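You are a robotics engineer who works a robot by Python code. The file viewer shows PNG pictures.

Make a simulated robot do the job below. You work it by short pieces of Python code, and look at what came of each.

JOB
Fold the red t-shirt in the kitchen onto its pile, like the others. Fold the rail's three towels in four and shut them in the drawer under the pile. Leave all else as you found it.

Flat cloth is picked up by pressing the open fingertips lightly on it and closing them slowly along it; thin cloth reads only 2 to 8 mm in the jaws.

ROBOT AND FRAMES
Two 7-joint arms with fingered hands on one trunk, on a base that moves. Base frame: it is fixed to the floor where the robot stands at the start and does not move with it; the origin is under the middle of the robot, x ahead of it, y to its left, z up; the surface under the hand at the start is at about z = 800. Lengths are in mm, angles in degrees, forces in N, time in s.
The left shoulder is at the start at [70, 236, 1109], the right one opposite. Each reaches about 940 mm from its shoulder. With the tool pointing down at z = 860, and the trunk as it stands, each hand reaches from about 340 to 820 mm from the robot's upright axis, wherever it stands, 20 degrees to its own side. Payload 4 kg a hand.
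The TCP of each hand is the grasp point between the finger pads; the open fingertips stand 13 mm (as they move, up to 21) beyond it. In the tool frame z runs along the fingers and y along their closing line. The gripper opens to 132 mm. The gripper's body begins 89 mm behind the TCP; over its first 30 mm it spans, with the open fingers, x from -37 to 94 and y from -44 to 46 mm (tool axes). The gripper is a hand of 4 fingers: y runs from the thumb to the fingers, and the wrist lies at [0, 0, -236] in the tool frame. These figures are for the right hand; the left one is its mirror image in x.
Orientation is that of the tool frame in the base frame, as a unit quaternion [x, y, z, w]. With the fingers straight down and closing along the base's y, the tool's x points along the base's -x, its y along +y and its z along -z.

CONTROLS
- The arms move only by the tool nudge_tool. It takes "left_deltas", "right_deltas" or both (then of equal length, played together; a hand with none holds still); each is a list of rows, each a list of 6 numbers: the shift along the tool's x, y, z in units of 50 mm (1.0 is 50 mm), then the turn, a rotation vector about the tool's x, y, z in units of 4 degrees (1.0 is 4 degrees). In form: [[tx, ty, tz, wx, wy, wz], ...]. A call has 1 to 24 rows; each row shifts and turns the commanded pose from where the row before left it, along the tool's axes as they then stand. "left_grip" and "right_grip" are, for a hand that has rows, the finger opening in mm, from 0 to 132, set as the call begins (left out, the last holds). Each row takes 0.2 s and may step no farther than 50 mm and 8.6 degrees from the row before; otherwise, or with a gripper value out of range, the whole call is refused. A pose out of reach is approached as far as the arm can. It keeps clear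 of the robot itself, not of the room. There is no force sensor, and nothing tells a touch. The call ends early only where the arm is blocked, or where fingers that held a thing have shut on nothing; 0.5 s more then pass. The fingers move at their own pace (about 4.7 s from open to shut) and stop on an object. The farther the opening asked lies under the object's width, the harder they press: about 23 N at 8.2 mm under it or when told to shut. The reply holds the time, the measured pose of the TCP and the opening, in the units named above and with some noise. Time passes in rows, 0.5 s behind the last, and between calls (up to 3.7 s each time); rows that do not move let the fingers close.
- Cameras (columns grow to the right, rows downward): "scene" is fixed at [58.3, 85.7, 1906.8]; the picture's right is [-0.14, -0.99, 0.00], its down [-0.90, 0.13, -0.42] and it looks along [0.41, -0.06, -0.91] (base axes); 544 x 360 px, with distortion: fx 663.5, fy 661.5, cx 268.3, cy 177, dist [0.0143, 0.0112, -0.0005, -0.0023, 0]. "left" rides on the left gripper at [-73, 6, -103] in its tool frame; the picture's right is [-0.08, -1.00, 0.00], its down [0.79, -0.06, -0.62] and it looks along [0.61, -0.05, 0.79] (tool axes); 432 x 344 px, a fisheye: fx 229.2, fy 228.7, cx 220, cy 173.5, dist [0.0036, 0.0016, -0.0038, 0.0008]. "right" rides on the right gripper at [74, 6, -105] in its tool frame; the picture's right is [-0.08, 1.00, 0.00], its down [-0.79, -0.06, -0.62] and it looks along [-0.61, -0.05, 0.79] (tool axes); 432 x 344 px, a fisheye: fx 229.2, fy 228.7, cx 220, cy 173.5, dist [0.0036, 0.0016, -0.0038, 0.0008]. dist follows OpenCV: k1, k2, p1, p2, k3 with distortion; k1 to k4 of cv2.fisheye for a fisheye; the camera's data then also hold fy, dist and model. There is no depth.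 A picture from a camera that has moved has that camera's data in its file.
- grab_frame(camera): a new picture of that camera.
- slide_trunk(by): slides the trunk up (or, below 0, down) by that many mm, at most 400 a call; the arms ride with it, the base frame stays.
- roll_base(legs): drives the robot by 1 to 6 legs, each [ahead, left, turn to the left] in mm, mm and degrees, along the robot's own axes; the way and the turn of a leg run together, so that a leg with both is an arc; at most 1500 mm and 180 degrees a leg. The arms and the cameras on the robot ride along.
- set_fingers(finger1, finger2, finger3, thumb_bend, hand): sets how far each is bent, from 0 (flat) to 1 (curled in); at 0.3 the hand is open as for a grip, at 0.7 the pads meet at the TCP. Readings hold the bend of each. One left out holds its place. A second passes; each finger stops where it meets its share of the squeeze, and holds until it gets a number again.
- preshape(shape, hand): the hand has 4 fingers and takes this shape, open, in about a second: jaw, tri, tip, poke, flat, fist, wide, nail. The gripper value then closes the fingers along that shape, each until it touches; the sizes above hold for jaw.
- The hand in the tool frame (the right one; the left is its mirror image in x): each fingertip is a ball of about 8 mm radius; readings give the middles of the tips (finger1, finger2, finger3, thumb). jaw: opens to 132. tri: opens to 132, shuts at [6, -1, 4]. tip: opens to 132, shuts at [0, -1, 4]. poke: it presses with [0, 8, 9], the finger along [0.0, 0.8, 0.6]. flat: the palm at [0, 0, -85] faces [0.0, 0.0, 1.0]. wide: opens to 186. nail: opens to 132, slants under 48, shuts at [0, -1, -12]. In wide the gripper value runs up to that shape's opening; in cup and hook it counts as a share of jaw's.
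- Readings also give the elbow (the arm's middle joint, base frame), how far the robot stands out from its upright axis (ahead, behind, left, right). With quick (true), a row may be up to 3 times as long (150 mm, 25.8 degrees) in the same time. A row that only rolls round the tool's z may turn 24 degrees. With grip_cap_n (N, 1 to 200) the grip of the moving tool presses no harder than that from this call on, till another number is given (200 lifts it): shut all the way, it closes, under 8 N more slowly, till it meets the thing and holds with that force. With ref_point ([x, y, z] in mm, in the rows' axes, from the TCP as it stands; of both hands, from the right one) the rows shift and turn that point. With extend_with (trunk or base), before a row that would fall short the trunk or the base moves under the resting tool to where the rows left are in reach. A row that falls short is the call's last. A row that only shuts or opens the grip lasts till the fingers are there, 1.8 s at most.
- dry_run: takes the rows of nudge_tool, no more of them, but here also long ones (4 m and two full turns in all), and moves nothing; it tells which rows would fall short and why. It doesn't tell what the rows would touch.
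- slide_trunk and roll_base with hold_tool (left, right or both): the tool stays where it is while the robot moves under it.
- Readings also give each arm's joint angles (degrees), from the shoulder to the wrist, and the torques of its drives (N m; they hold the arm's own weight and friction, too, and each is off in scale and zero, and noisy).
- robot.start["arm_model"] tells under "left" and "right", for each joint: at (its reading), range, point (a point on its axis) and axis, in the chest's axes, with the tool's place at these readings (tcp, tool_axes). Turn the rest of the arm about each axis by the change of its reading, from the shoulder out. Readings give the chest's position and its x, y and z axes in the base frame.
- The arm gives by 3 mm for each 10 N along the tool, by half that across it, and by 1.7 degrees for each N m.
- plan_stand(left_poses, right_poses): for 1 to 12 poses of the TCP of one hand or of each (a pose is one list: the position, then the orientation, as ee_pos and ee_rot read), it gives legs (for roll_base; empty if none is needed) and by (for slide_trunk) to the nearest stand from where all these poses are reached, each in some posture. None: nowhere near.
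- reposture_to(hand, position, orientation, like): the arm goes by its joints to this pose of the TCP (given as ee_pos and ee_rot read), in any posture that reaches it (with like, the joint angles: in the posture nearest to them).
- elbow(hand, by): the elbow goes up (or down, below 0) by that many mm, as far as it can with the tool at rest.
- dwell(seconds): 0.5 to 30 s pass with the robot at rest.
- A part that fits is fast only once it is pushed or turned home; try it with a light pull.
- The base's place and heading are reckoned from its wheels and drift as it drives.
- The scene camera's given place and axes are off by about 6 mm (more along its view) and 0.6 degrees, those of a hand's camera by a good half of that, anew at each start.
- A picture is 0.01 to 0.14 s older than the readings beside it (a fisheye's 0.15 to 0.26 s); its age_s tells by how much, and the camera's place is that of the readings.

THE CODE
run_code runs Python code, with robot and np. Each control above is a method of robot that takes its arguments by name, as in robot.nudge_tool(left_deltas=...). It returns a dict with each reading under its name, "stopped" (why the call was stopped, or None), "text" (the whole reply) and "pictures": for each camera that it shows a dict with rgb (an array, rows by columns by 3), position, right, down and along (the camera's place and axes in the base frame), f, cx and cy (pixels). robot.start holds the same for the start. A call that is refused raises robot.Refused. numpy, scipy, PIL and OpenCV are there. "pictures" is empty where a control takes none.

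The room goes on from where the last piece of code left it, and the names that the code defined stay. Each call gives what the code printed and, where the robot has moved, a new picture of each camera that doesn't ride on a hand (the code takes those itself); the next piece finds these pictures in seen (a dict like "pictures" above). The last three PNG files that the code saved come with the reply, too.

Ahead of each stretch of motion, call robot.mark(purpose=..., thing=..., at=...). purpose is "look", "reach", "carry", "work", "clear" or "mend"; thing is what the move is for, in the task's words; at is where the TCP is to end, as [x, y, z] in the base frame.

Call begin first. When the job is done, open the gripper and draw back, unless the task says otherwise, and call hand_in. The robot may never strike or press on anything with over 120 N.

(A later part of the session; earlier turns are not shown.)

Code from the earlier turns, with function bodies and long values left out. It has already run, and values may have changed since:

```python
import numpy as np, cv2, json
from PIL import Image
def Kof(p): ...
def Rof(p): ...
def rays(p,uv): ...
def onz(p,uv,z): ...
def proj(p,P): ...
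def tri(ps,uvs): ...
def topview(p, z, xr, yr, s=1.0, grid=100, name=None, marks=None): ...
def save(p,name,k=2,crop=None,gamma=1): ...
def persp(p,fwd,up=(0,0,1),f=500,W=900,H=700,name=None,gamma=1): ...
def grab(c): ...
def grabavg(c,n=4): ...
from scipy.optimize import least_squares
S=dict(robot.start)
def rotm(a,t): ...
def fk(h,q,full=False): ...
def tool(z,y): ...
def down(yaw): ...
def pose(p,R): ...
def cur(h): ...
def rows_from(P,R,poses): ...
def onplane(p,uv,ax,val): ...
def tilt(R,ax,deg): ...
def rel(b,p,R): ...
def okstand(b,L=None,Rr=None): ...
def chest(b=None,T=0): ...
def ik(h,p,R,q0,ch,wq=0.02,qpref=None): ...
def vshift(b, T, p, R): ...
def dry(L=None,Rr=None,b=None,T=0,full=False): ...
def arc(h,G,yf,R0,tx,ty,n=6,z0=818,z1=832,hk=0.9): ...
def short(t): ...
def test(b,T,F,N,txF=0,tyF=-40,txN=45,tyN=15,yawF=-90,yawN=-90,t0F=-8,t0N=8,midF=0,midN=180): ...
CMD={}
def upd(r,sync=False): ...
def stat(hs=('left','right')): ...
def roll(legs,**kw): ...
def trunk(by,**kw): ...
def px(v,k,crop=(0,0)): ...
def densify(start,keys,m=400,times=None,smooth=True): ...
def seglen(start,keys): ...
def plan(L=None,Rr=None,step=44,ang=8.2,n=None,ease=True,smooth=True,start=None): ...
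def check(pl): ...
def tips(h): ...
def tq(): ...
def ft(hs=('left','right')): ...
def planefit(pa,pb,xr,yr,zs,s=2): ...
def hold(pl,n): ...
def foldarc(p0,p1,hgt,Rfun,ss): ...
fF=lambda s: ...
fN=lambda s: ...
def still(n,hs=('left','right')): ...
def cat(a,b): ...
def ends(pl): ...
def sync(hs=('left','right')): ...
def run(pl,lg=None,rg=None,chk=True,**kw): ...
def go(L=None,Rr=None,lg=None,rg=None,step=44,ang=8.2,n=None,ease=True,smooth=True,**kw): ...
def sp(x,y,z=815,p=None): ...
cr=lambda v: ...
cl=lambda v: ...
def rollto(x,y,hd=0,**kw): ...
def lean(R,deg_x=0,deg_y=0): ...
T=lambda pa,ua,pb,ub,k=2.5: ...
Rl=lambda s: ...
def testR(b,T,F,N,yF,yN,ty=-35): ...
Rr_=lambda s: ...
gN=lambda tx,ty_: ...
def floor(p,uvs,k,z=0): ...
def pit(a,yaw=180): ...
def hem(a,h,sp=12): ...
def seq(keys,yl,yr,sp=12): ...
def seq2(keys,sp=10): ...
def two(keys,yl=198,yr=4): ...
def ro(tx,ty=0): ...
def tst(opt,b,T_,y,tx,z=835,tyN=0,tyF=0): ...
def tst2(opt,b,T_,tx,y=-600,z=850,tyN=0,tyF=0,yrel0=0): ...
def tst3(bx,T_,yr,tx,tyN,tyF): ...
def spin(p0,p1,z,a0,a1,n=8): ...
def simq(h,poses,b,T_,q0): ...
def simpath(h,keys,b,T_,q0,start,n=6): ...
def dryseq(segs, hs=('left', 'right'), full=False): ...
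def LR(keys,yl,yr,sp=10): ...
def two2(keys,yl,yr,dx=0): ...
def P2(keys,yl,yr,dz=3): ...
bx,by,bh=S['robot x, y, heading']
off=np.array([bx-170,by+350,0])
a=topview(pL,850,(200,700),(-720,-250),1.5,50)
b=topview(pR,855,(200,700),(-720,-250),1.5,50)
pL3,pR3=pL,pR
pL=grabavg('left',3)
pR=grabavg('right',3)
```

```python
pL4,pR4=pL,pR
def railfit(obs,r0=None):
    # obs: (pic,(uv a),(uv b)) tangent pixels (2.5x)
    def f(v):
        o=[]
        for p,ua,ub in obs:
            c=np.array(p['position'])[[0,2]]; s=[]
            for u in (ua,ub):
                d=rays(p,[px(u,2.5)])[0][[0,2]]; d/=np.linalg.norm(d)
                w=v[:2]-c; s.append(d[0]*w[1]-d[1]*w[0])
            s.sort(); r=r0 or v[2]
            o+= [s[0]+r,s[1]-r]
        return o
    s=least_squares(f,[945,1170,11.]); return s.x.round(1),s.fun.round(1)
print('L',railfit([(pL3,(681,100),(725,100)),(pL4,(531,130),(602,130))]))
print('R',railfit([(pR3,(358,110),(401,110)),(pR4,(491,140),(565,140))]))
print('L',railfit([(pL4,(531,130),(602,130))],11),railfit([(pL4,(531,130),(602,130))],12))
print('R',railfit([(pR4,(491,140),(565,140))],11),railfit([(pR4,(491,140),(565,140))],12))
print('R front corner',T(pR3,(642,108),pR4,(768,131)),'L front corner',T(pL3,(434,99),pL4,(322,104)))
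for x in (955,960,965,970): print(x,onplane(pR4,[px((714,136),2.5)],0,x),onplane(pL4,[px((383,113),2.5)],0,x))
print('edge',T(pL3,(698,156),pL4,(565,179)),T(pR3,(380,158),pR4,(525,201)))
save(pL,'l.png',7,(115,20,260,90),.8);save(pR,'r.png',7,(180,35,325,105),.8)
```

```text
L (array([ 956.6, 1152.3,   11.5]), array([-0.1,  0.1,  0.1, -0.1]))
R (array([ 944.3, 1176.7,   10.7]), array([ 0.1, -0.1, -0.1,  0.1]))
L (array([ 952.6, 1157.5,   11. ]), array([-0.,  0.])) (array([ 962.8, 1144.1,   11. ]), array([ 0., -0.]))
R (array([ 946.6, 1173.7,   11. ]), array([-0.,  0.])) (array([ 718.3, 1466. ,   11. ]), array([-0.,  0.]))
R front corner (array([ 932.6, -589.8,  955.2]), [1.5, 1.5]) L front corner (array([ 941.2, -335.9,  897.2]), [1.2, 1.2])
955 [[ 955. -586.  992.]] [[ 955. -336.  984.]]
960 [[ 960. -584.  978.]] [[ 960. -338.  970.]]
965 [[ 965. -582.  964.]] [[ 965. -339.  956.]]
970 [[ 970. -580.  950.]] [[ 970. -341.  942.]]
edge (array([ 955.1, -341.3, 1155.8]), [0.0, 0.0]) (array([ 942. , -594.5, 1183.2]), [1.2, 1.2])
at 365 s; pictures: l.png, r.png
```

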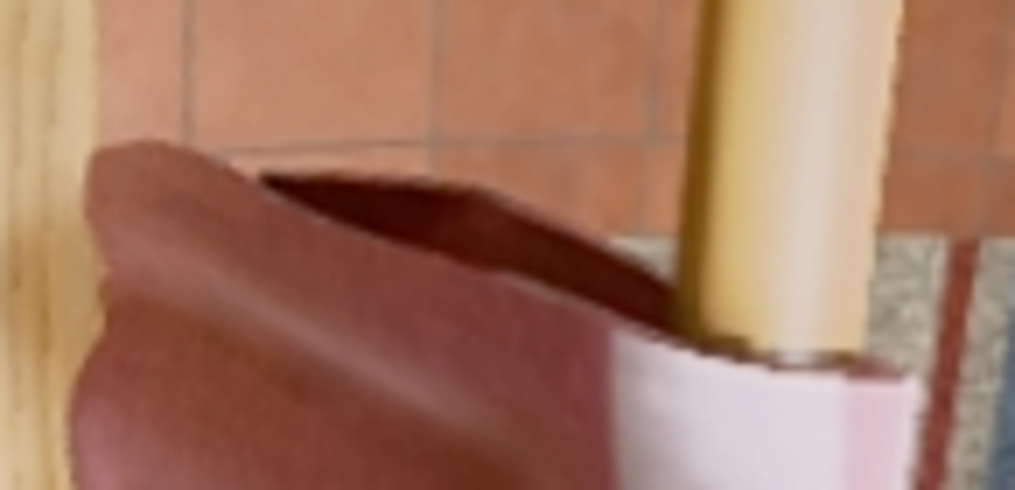

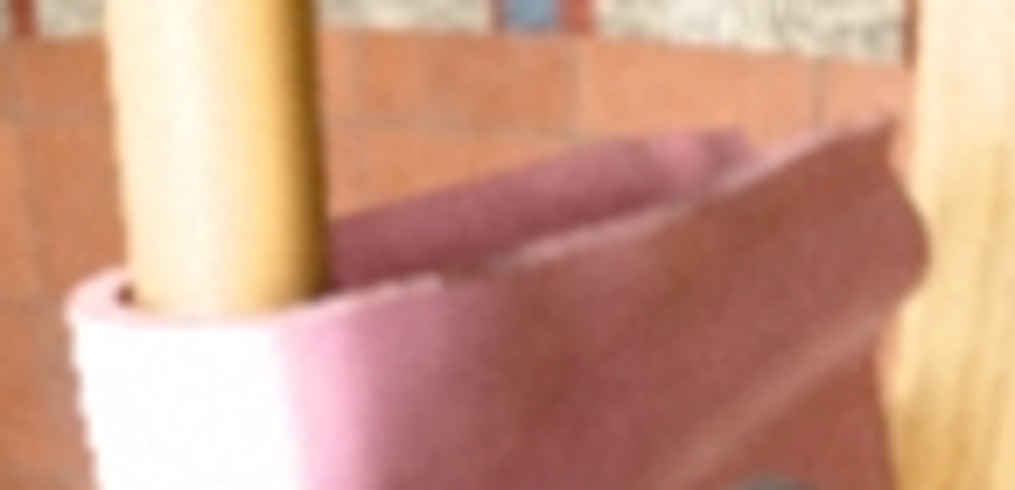

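```python
zd=pit(35)[:,2]
CL=np.array([950.5,-374,1162.5]);CR=np.array([948.5,-560,1169.])
go([(CL-3*zd,pit(35))],[(CR-3*zd,pit(35))],lg=52,rg=52,step=20)
stat()
pL=grabavg('left',2);pR=grabavg('right',2)
save(pL,'l.png',2.5);save(pR,'r.png',2.5)
```

```text
left [ 946.5 -374.6 1166.8] err [-2.3 -0.6  1.8] 0.2 w 51.7 q [103, -12, -123, 43, -56, 3, -28]
right [ 944.5 -560.4 1172.9] err [-2.3 -0.4  1.4] 0.1 w 51.5 q [108, 28, -121, 73, -48, -4, -42]
t 366.8 base [144.7, -344.5, 0.1] chest [153.7, -330.2, 1413.4]
at 367 s; pictures: scene, l.png, r.png
```

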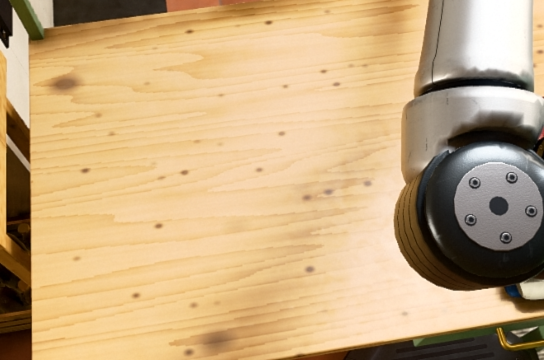

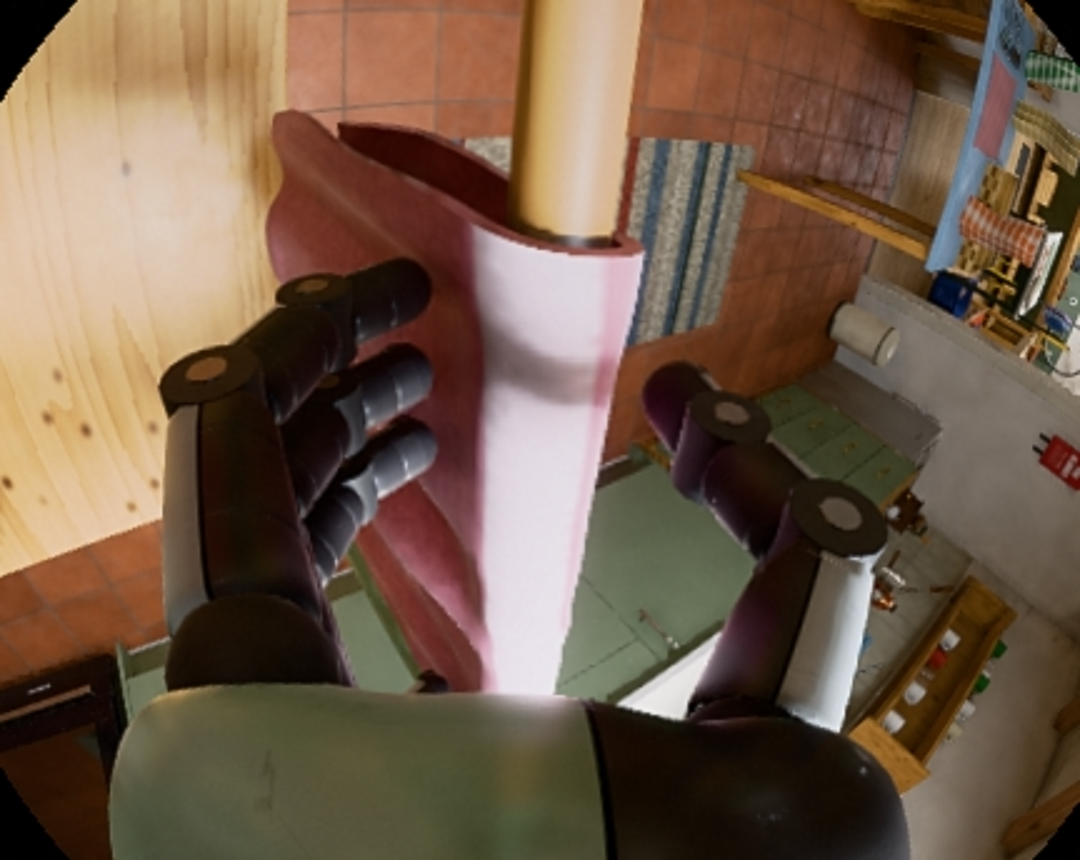

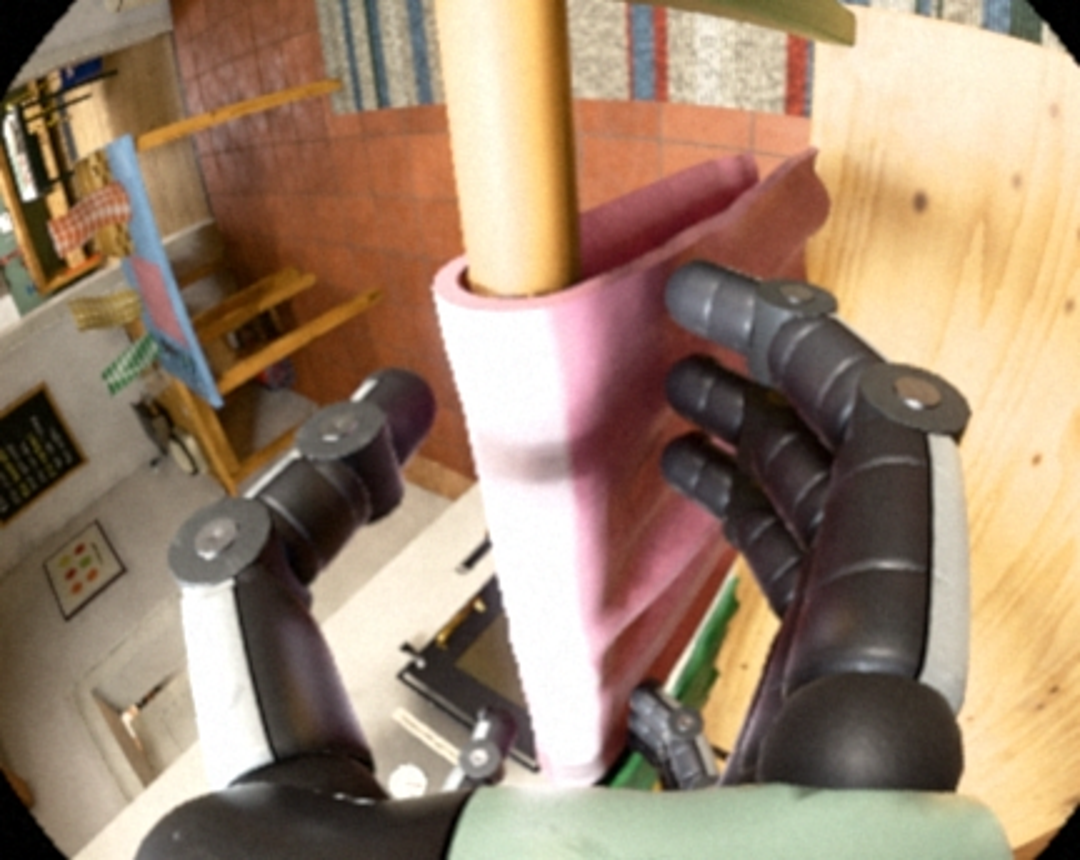

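```python
pL5,pR5=pL,pR
def railfit(obs,r0=None,x0=(945,1170,11.)):
    def f(v):
        o=[]
        for p,ua,ub in obs:
            c=np.array(p['position'])[[0,2]]; s=[]
            for u in (ua,ub):
                d=rays(p,[px(u,2.5)])[0][[0,2]]; d/=np.linalg.norm(d)
                w=v[:2]-c; s.append(d[0]*w[1]-d[1]*w[0])
            s.sort(); r=r0 or v[2]
            o+= [s[0]+r,s[1]-r]
        return o+([v[2]-r0] if r0 else [])
    s=least_squares(f,x0); return s.x.round(1),s.fun.round(1)
for h,o3 in (('left',[(pL3,(681,100),(725,100)),(pL4,(531,130),(602,130)),(pL5,(513,150),(627,150))]),('right',[(pR3,(358,110),(401,110)),(pR4,(491,140),(565,140)),(pR5,(458,180),(576,180))])):
    for ob,r0 in ((o3,None),(o3[1:],None),(o3[2:],11)):
        v,e=railfit(ob,r0); P,R=cur(h); print(h,v,e,'tool',(R.T@(np.array([v[0],P[1],v[1]])-P)).round(1))
print('rear L',T(pL4,(383,113),pL5,(340,124)),'front L',T(pL4,(328,102),pL5,(283,112)),'rear R',T(pR4,(714,136),pR5,(751,155)),'front R',T(pR4,(768,131),pR5,(816,148)))
```

```text
left [ 956.9 1152.1   11.5] [-0.   0.1  0.3  0.  -0.2 -0.1] tool [ 0. -0. 18.]
left [ 952.7 1157.5   11. ] [ 0.1  0.1 -0.1 -0.1] tool [ 0.   0.3 11.2]
left [ 953.1 1157.1   11. ] [ 0. -0.  0.] tool [ 0.   0.2 11.7]
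right [ 943.9 1176.9   10.5] [-0.1 -0.  -0.4  0.   0.5  0. ] tool [-0.  -1.8 -3.6]
right [ 952.4 1166.2   11.6] [-0.  -0.1  0.   0.1] tool [ 0.  -2.6 10. ]
right [ 948.2 1171.3   11. ] [-0. -0.  0.] tool [ 0.  -2.1  3.4]
rear L (array([ 963.5, -338.4,  959.9]), [0.5, 0.5]) front L (array([ 948.8, -334.7,  884.7]), [0.1, 0.1]) rear R (array([ 964.5, -582.4,  965.2]), [0.2, 0.2]) front R (array([ 934.3, -588.2,  948.7]), [0.8, 0.8])
at 367 s; pictures: none, as the robot has not moved
```

```python
R35=pit(35)
PL=CMD['left'][0]+R35@np.array([0,0,7.]);PR=CMD['right'][0]+R35@np.array([0,-2,2.])
run(hold(plan([(PL,R35)],[(PR,R35)],n=2),10),lg=0,rg=0,grip_cap_n=6)
stat(); ft()
pL=grabavg('left',2);pR=grabavg('right',2)
save(pL,'l.png',2.5);save(pR,'r.png',2.5)
```

```text
left [ 949.5 -374.9 1158.9] err [-3.3 -0.9 -0.3] 0.2 w 12.7 q [101, -13, -124, 40, -55, 4, -29]
right [ 946.1 -560.5 1171.5] err [-3.5 -0.5  0.5] 0.3 w 21.3 q [108, 28, -121, 72, -48, -3, -43]
t 369.7 base [144.6, -344.5, 0.1] chest [152.9, -330.0, 1413.1]
left tips z [1145.7, 1146.3, 1146.4, 1169.0] bend [0.67, 0.67, 0.67, 0.63] rel z [6.9, 6.7, 7.2, 3.8]
right tips z [1156.8, 1156.8, 1156.3, 1182.5] bend [0.64, 0.64, 0.64, 0.62] rel z [5.3, 5.5, 5.7, 3.5]
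at 372 s; pictures: scene, l.png, r.png
```

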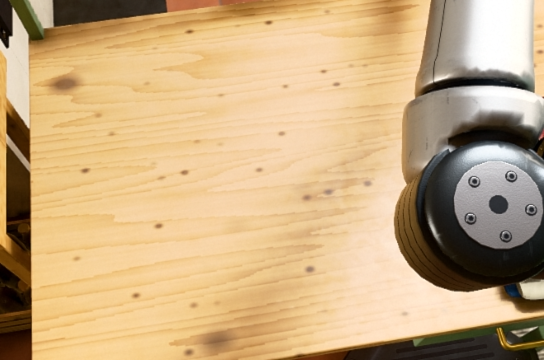

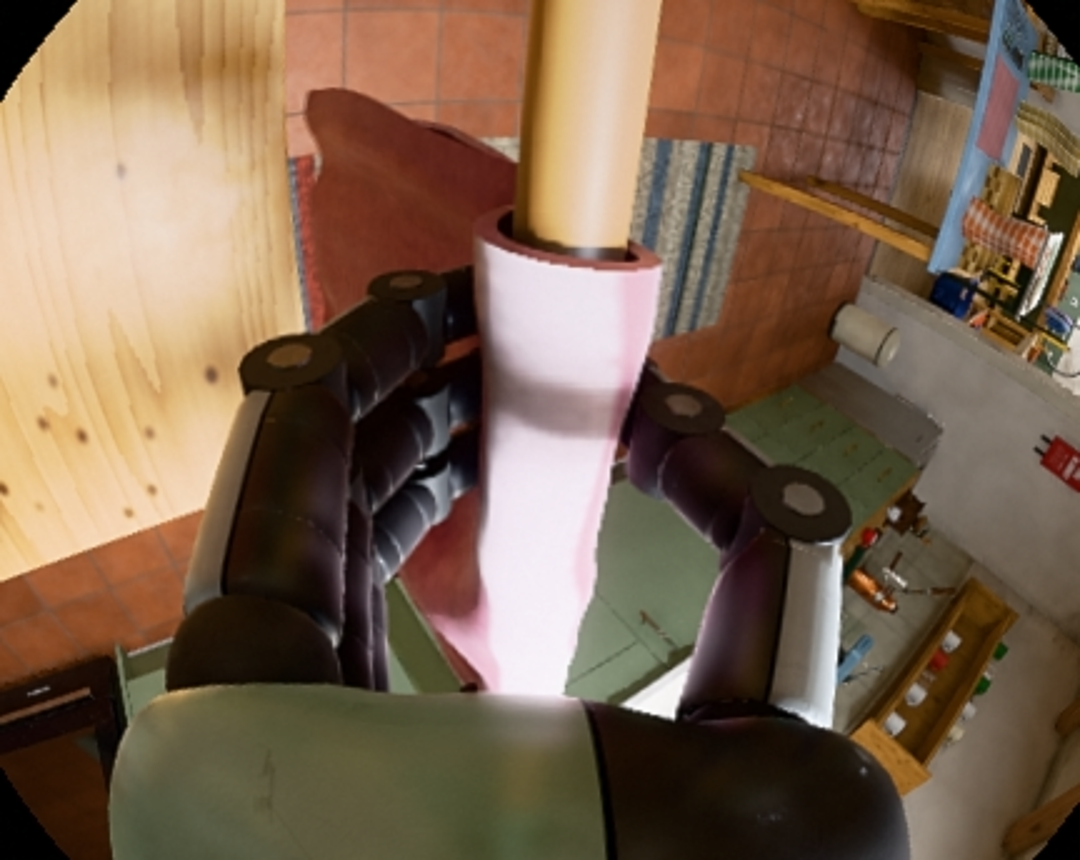

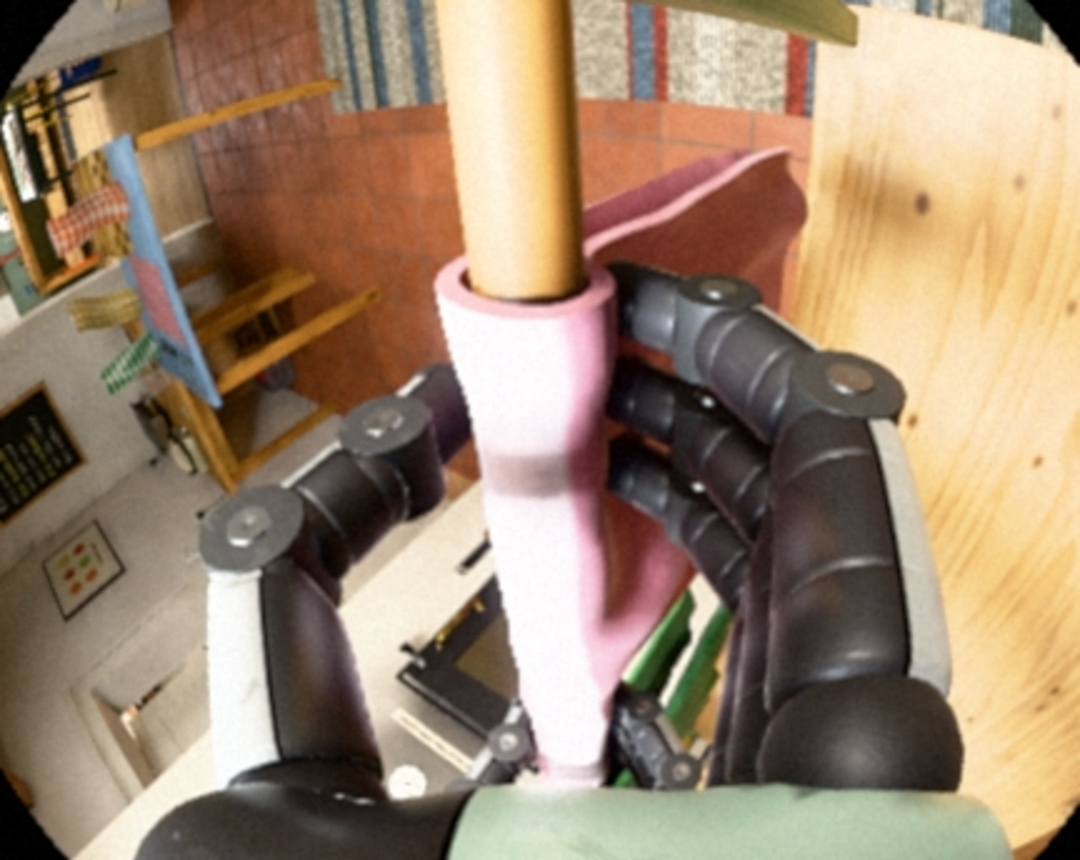

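```python
print(S['left_fingertips'],S['right_fingertips'])
robot.mark(purpose='carry',thing='pink towel',at=[900,-467,1240])
def back(d,n,dl=None):
    L=[(CMD['left'][0]-CMD['left'][1][:,2]*(dl if dl is not None else d),CMD['left'][1])];Rr=[(CMD['right'][0]-CMD['right'][1][:,2]*d,CMD['right'][1])]
    run(plan(L,Rr,n=n,ease=False))
back(7,5,10)
stat(); print(S['left_fingertips'],S['right_fingertips'])
pL=grabavg('left',2);pR=grabavg('right',2)
save(pL,'l.png',2.5);save(pR,'r.png',2.5)
```

```text
[[-22.5, 13.2, 6.9], [-0.4, 12.3, 6.7], [22.7, 11.5, 7.2], [0.0, -23.0, 3.8]] [[23.9, 18.0, 5.3], [0.1, 17.7, 5.5], [-22.4, 18.4, 5.7], [0.1, -24.2, 3.5]]
left [ 949.5 -375.  1160.8] err [ 2.4 -1.  -6.6] 0.1 w 11.2 q [103, -12, -122, 44, -56, 2, -28]
right [ 946.3 -560.8 1173.1] err [ 0.8 -0.8 -3.6] 0.2 w 20.8 q [108, 29, -121, 74, -48, -4, -42]
t 374.3 base [144.8, -344.5, 0.2] chest [159.9, -330.0, 1413.0]
[[-23.2, 14.0, 6.7], [-0.6, 14.1, 7.3], [23.0, 14.5, 6.9], [0.0, -21.7, 4.1]] [[22.8, 19.2, 6.9], [-0.3, 18.9, 5.6], [-22.9, 18.9, 6.0], [-1.0, -22.9, 3.8]]
at 377 s; pictures: scene, l.png, r.png
```

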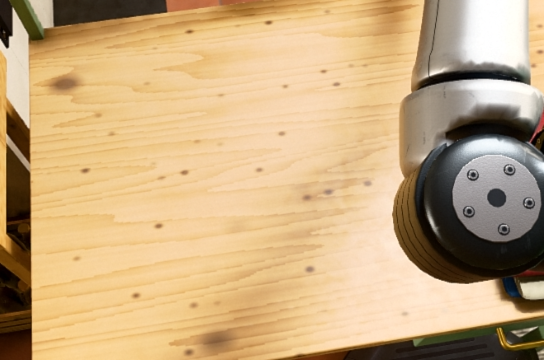

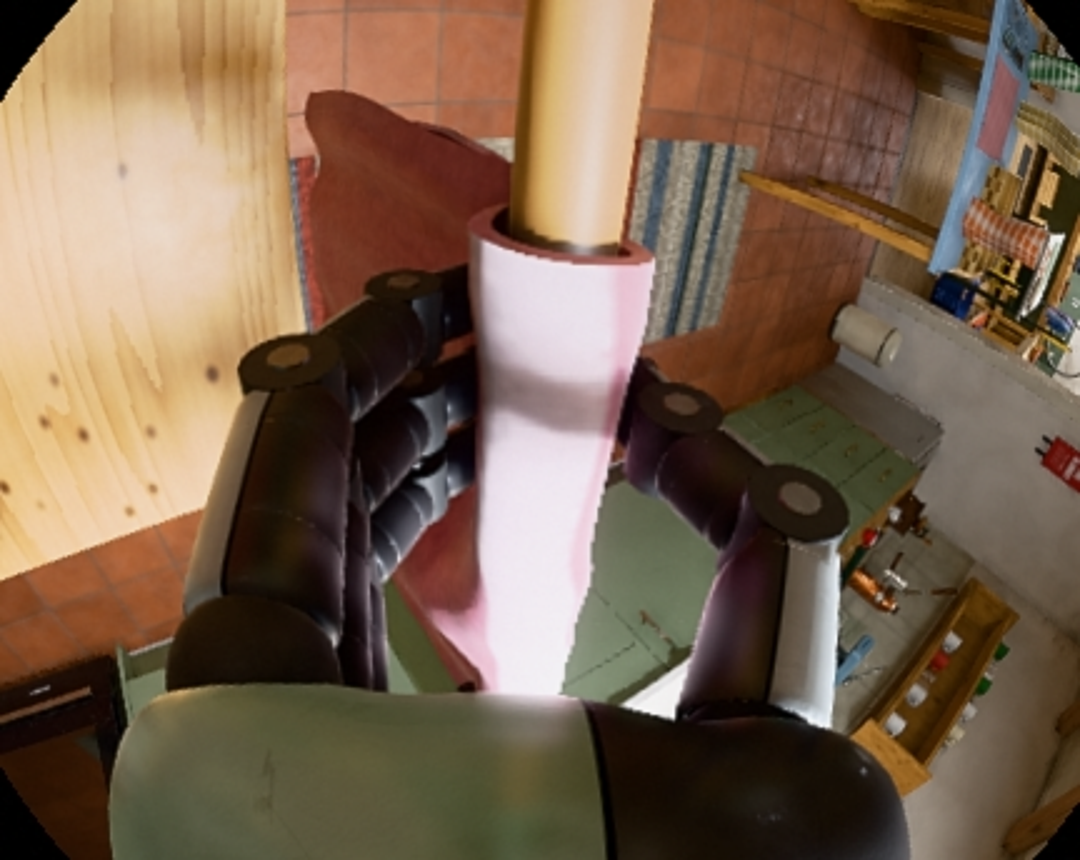

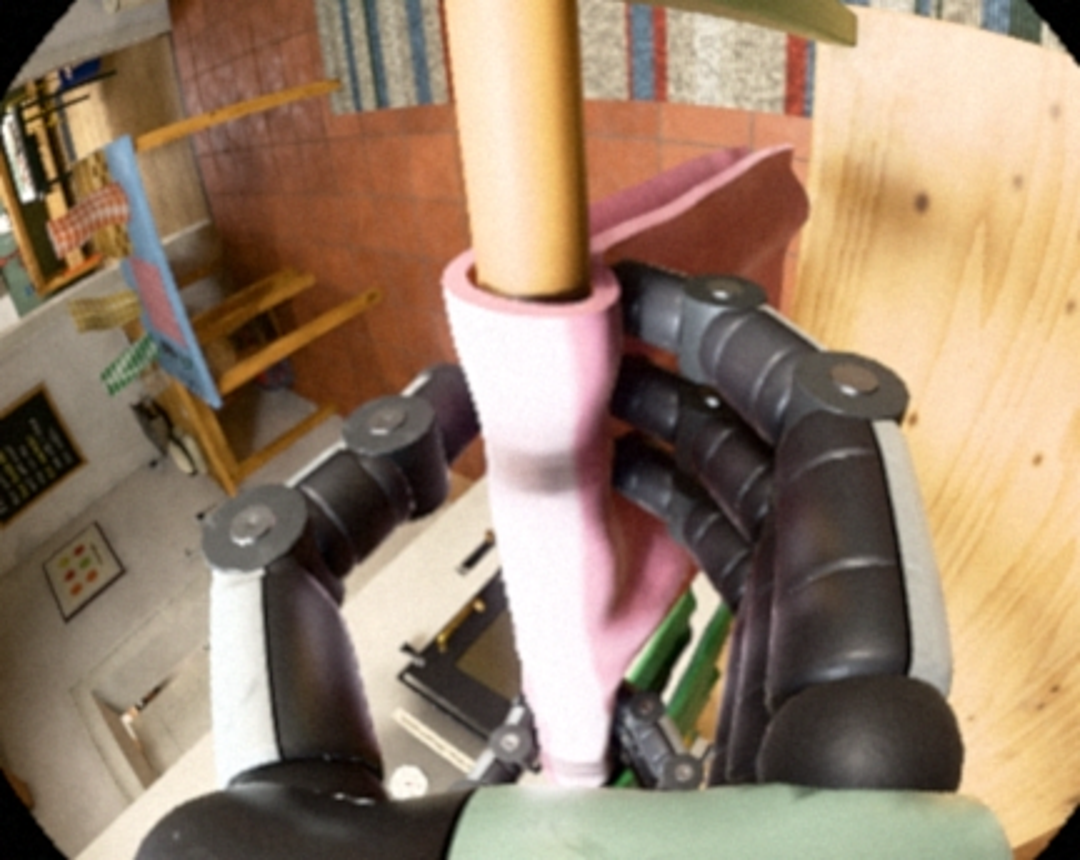

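```python
robot.mark(purpose='mend',thing='pink towel',at=[942,-467,1174])
PL0,PR0=cur('left')[0],cur('right')[0]
a=plan([(PL0+np.array([0,1,0]),R35)],[(PR0+np.array([0,1,0]),R35)],n=2)
run(hold(a,3),lg=38,rg=38)
stat()
tl=PL0+R35@np.array([0,-2,-13.])+[0,1,0]; tr=PR0+R35@np.array([0,-1,-9.])+[0,1,0]
run(plan([(tl,R35)],[(tr,R35)],n=3))
stat()
run(still(9),lg=0,rg=0,grip_cap_n=5)
stat(); print(S['left_fingertips'],S['right_fingertips'])
pL=grabavg('left',2);pR=grabavg('right',2)
save(pL,'l.png',2.5);save(pR,'r.png',2.5)
```

```text
left [ 947.3 -374.2 1162.4] err [-2.2 -0.2  1.6] 0.4 w 39.0 q [102, -12, -123, 42, -55, 3, -28]
right [ 943.2 -560.8 1174.5] err [-3.1 -1.   1.4] 0.1 w 38.0 q [108, 28, -121, 73, -48, -4, -42]
t 378.0 base [144.7, -344.5, 0.1] chest [152.8, -329.6, 1413.2]
left [ 941.6 -374.6 1173.8] err [-2.1 -0.6  1.2] 0.3 w 38.7 q [104, -11, -122, 45, -56, 2, -28]
right [ 939.8 -560.9 1182.1] err [-2.2 -1.1  1.1] 0.1 w 38.0 q [110, 28, -122, 74, -48, -3, -41]
t 379.6 base [144.7, -344.5, 0.1] chest [153.0, -329.6, 1413.4]
left [ 938.7 -374.9 1172.8] err [-5.  -0.9  0.2] 0.2 w 20.5 q [104, -11, -122, 45, -57, 3, -28]
right [ 936.9 -560.7 1181.9] err [-5.1 -0.9  0.9] 0.3 w 17.7 q [110, 28, -122, 74, -48, -3, -41]
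t 383.9 base [144.7, -344.5, 0.1] chest [151.6, -329.5, 1413.4]
[[-22.9, 17.9, 5.3], [0.5, 15.7, 6.1], [24.1, 16.6, 6.2], [0.0, -26.9, 4.1]] [[22.7, 17.0, 5.6], [-0.7, 16.8, 6.0], [-23.5, 16.6, 7.0], [0.1, -22.8, 3.6]]
at 384 s; pictures: scene, l.png, r.png
```

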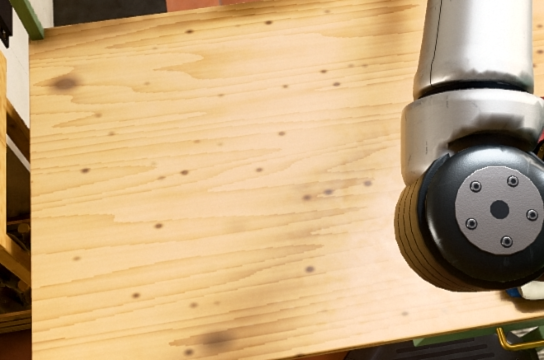

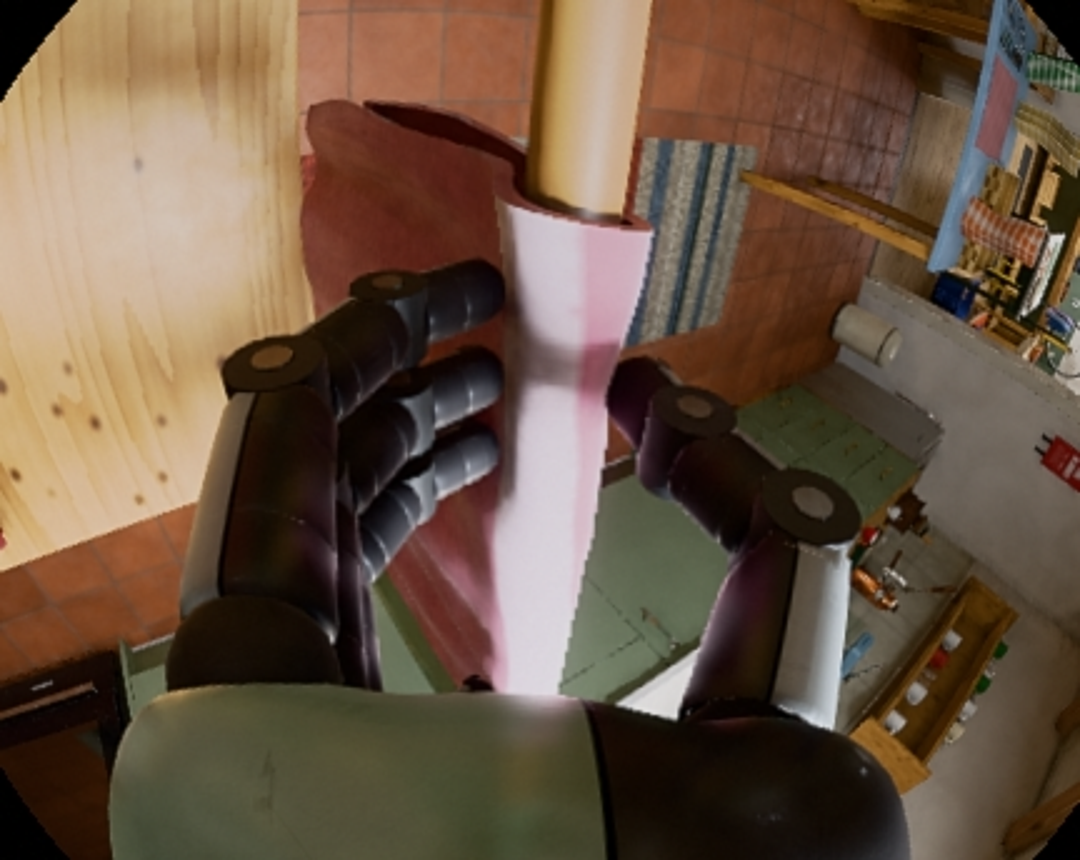

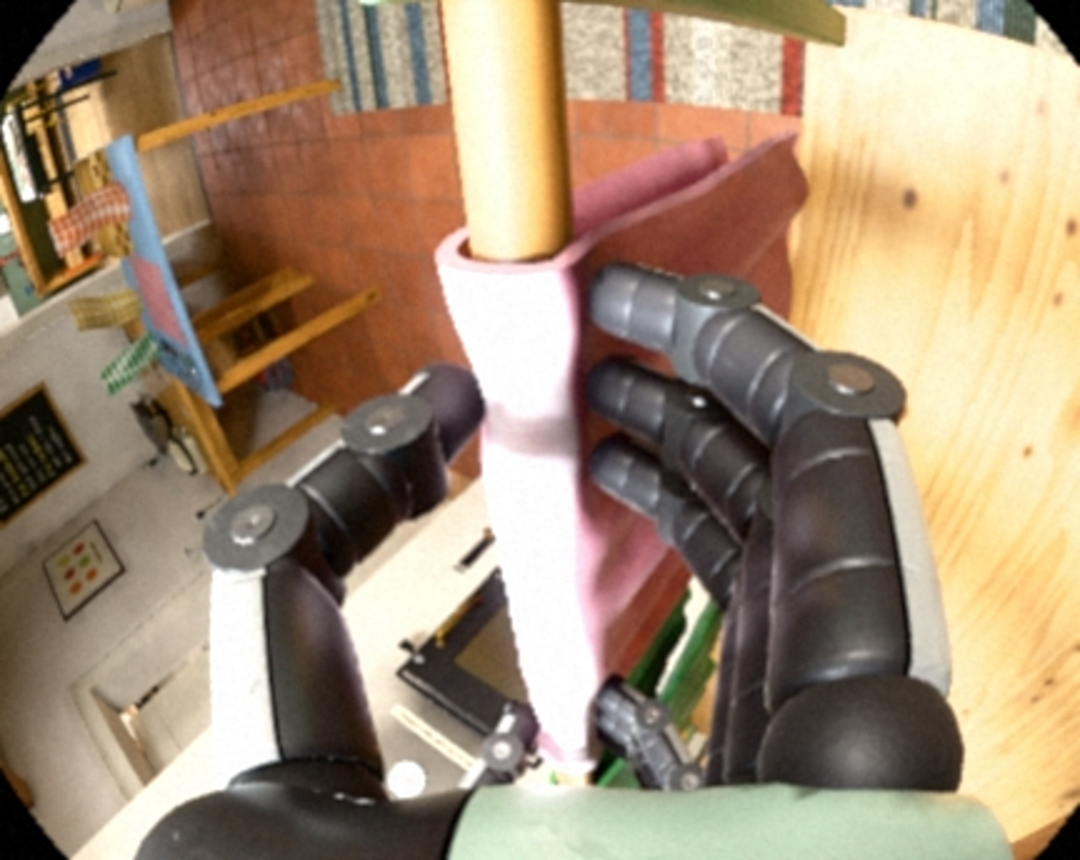

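```python
robot.mark(purpose='carry',thing='pink towel',at=[900,-467,1240])
back(6,7,8)
stat(); print(S['left_fingertips'],S['right_fingertips'])
pL=grabavg('left',2);pR=grabavg('right',2)
save(pL,'l.png',2.5);save(pR,'r.png',2.5)
```

```text
left [ 934.7 -374.7 1179.7] err [-4.4 -0.7  0.6] 0.1 w 17.4 q [105, -11, -123, 47, -56, 4, -25]
right [ 933.9 -560.8 1187.9] err [-4.6 -1.   1.9] 0.1 w 15.3 q [110, 29, -122, 75, -49, -3, -41]
t 385.8 base [144.7, -344.5, 0.1] chest [151.1, -329.7, 1413.7]
[[-22.7, 12.7, 4.2], [-0.4, 13.0, 5.8], [22.5, 13.9, 5.8], [-1.0, -21.8, 3.3]] [[22.8, 14.4, 5.6], [0.4, 12.9, 5.3], [-23.2, 13.5, 6.3], [0.2, -16.8, 1.9]]
at 387 s; pictures: scene, l.png, r.png
```

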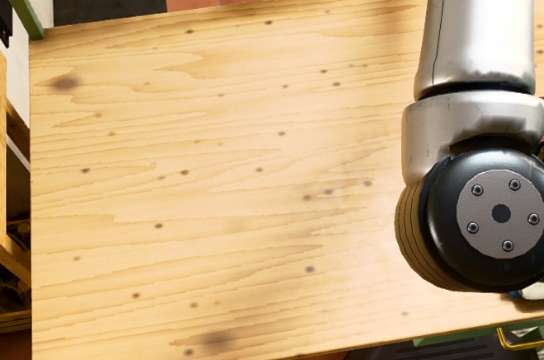

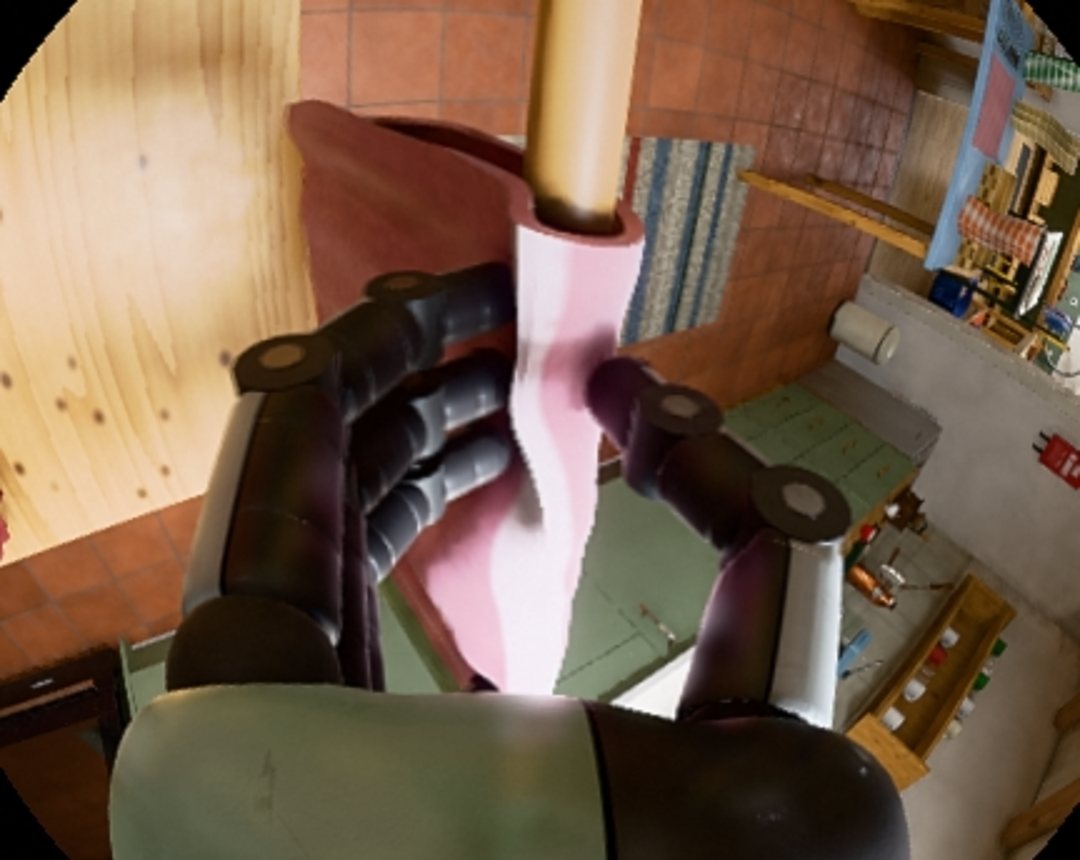

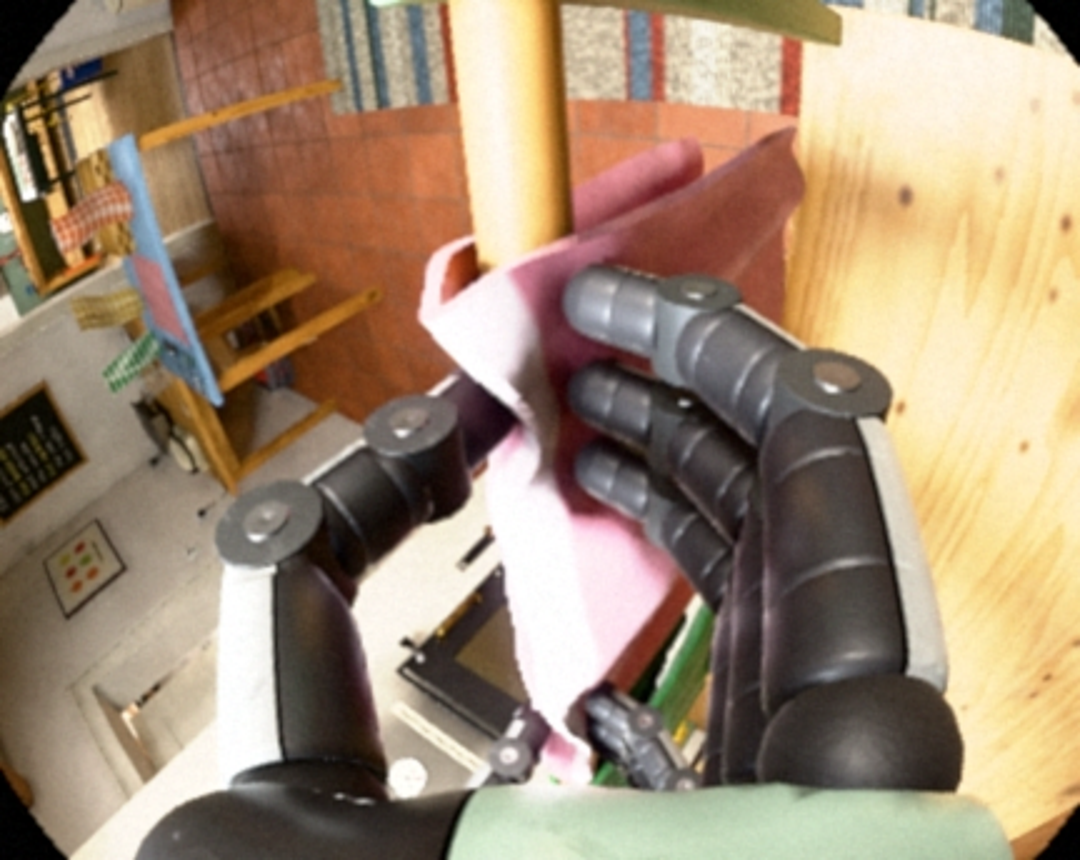

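```python
L=[(CMD['left'][0]-R35[:,2]*7,R35)];Rr=[(CMD['right'][0]-R35[:,2]*4,R35)]
run(hold(plan(L,Rr,n=8,ease=False),3))
stat(); print(S['left_fingertips'],S['right_fingertips'])
pL=grabavg('left',2);pR=grabavg('right',2)
save(pL,'l.png',2.5);save(pR,'r.png',2.5)
```

```text
left [ 931.7 -374.9 1186.4] err [-3.4 -0.9  1.5] 0.1 w 11.7 q [106, -10, -123, 49, -57, 3, -24]
right [ 932.5 -560.8 1191.1] err [-3.7 -1.   1.9] 0.1 w 11.2 q [111, 29, -122, 76, -49, -3, -41]
t 389.9 base [144.7, -344.5, 0.1] chest [152.1, -329.7, 1413.6]
[[-22.7, 8.1, 5.7], [-0.1, 10.1, 5.5], [22.8, 8.8, 5.0], [-0.3, -16.6, 2.4]] [[23.0, 10.8, 5.7], [-0.3, 11.4, 5.3], [-22.9, 9.9, 5.8], [0.3, -14.0, 2.1]]
at 391 s; pictures: scene, l.png, r.png
```

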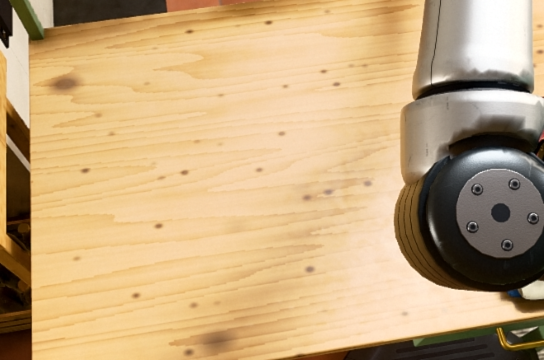

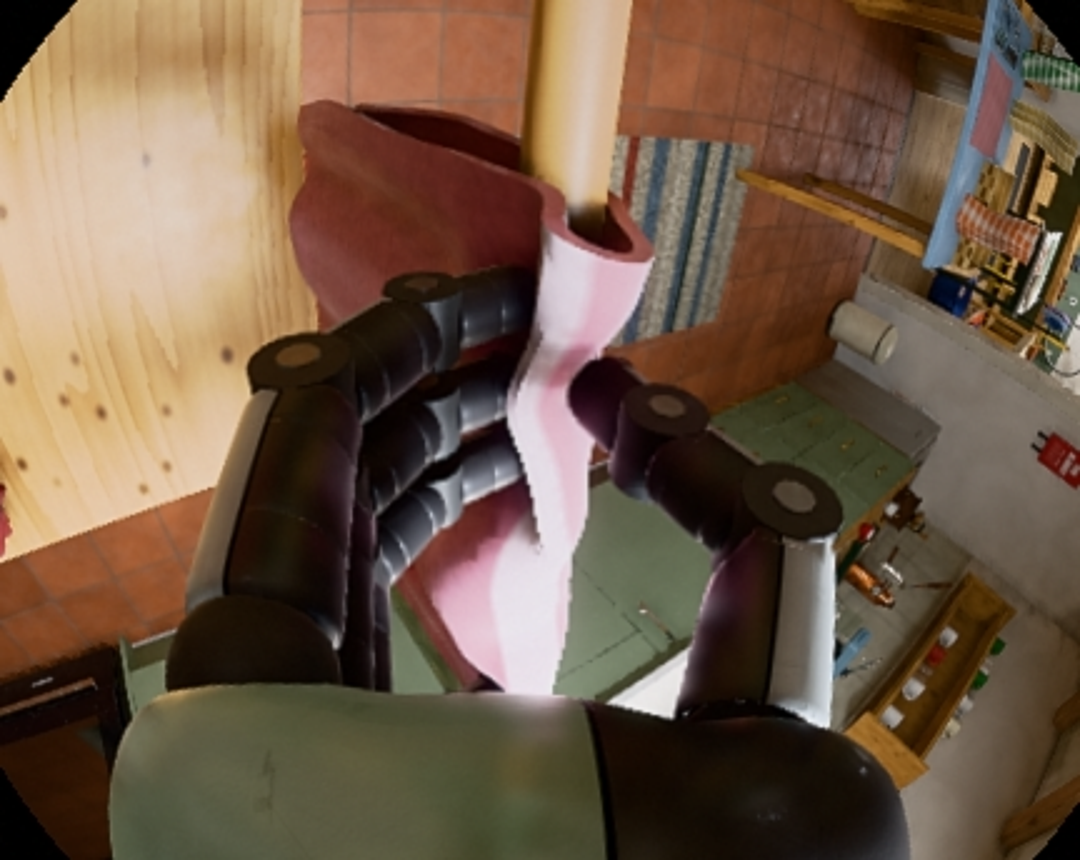

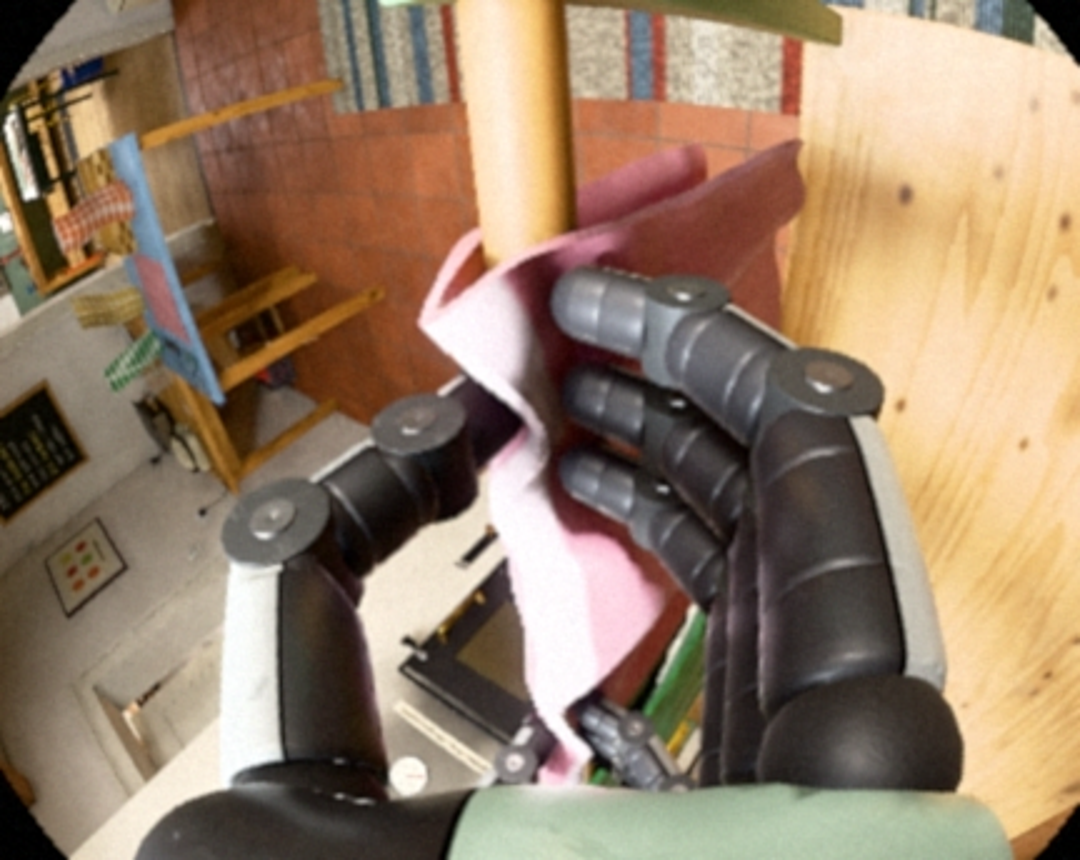

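```python
robot.mark(purpose='carry',thing='pink towel',at=[730,-467,1350])
K=P2([(922,1215,35),(895,1290,35),(820,1355,35),(735,1360,35)],-373.5,-560.5,4)
pl=plan(K['left'],K['right'],step=26); print(check(pl))
run(cat(still(2),pl),grip_cap_n=14,lg=0,rg=0)
stat(); print(S['left_fingertips'],S['right_fingertips'])
pL=grabavg('left',2);pR=grabavg('right',2)
save(pL,'l.png',2.5);save(pR,'r.png',2.5)
```

```text
(13, ['every row is in reach'])
left [ 731.6 -375.3 1360.5] err [-3.4 -1.8  0.5] 0.1 w 4.9 q [139, 2, -111, 97, -68, 12, 4]
right [ 731.  -561.9 1366. ] err [-4.  -1.4  2. ] 0.2 w 4.2 q [142, 46, -116, 117, -72, 4, -21]
t 394.7 base [144.7, -344.5, 0.1] chest [151.5, -329.9, 1413.6]
[[-22.5, 0.8, 2.4], [-0.2, 8.1, 6.2], [22.8, 0.9, 2.2], [0.1, -12.7, 1.9]] [[22.8, 2.8, 3.0], [-0.3, 8.8, 6.3], [-23.3, 2.0, 4.0], [-0.1, -10.9, 2.6]]
at 397 s; pictures: scene, l.png, r.png
```

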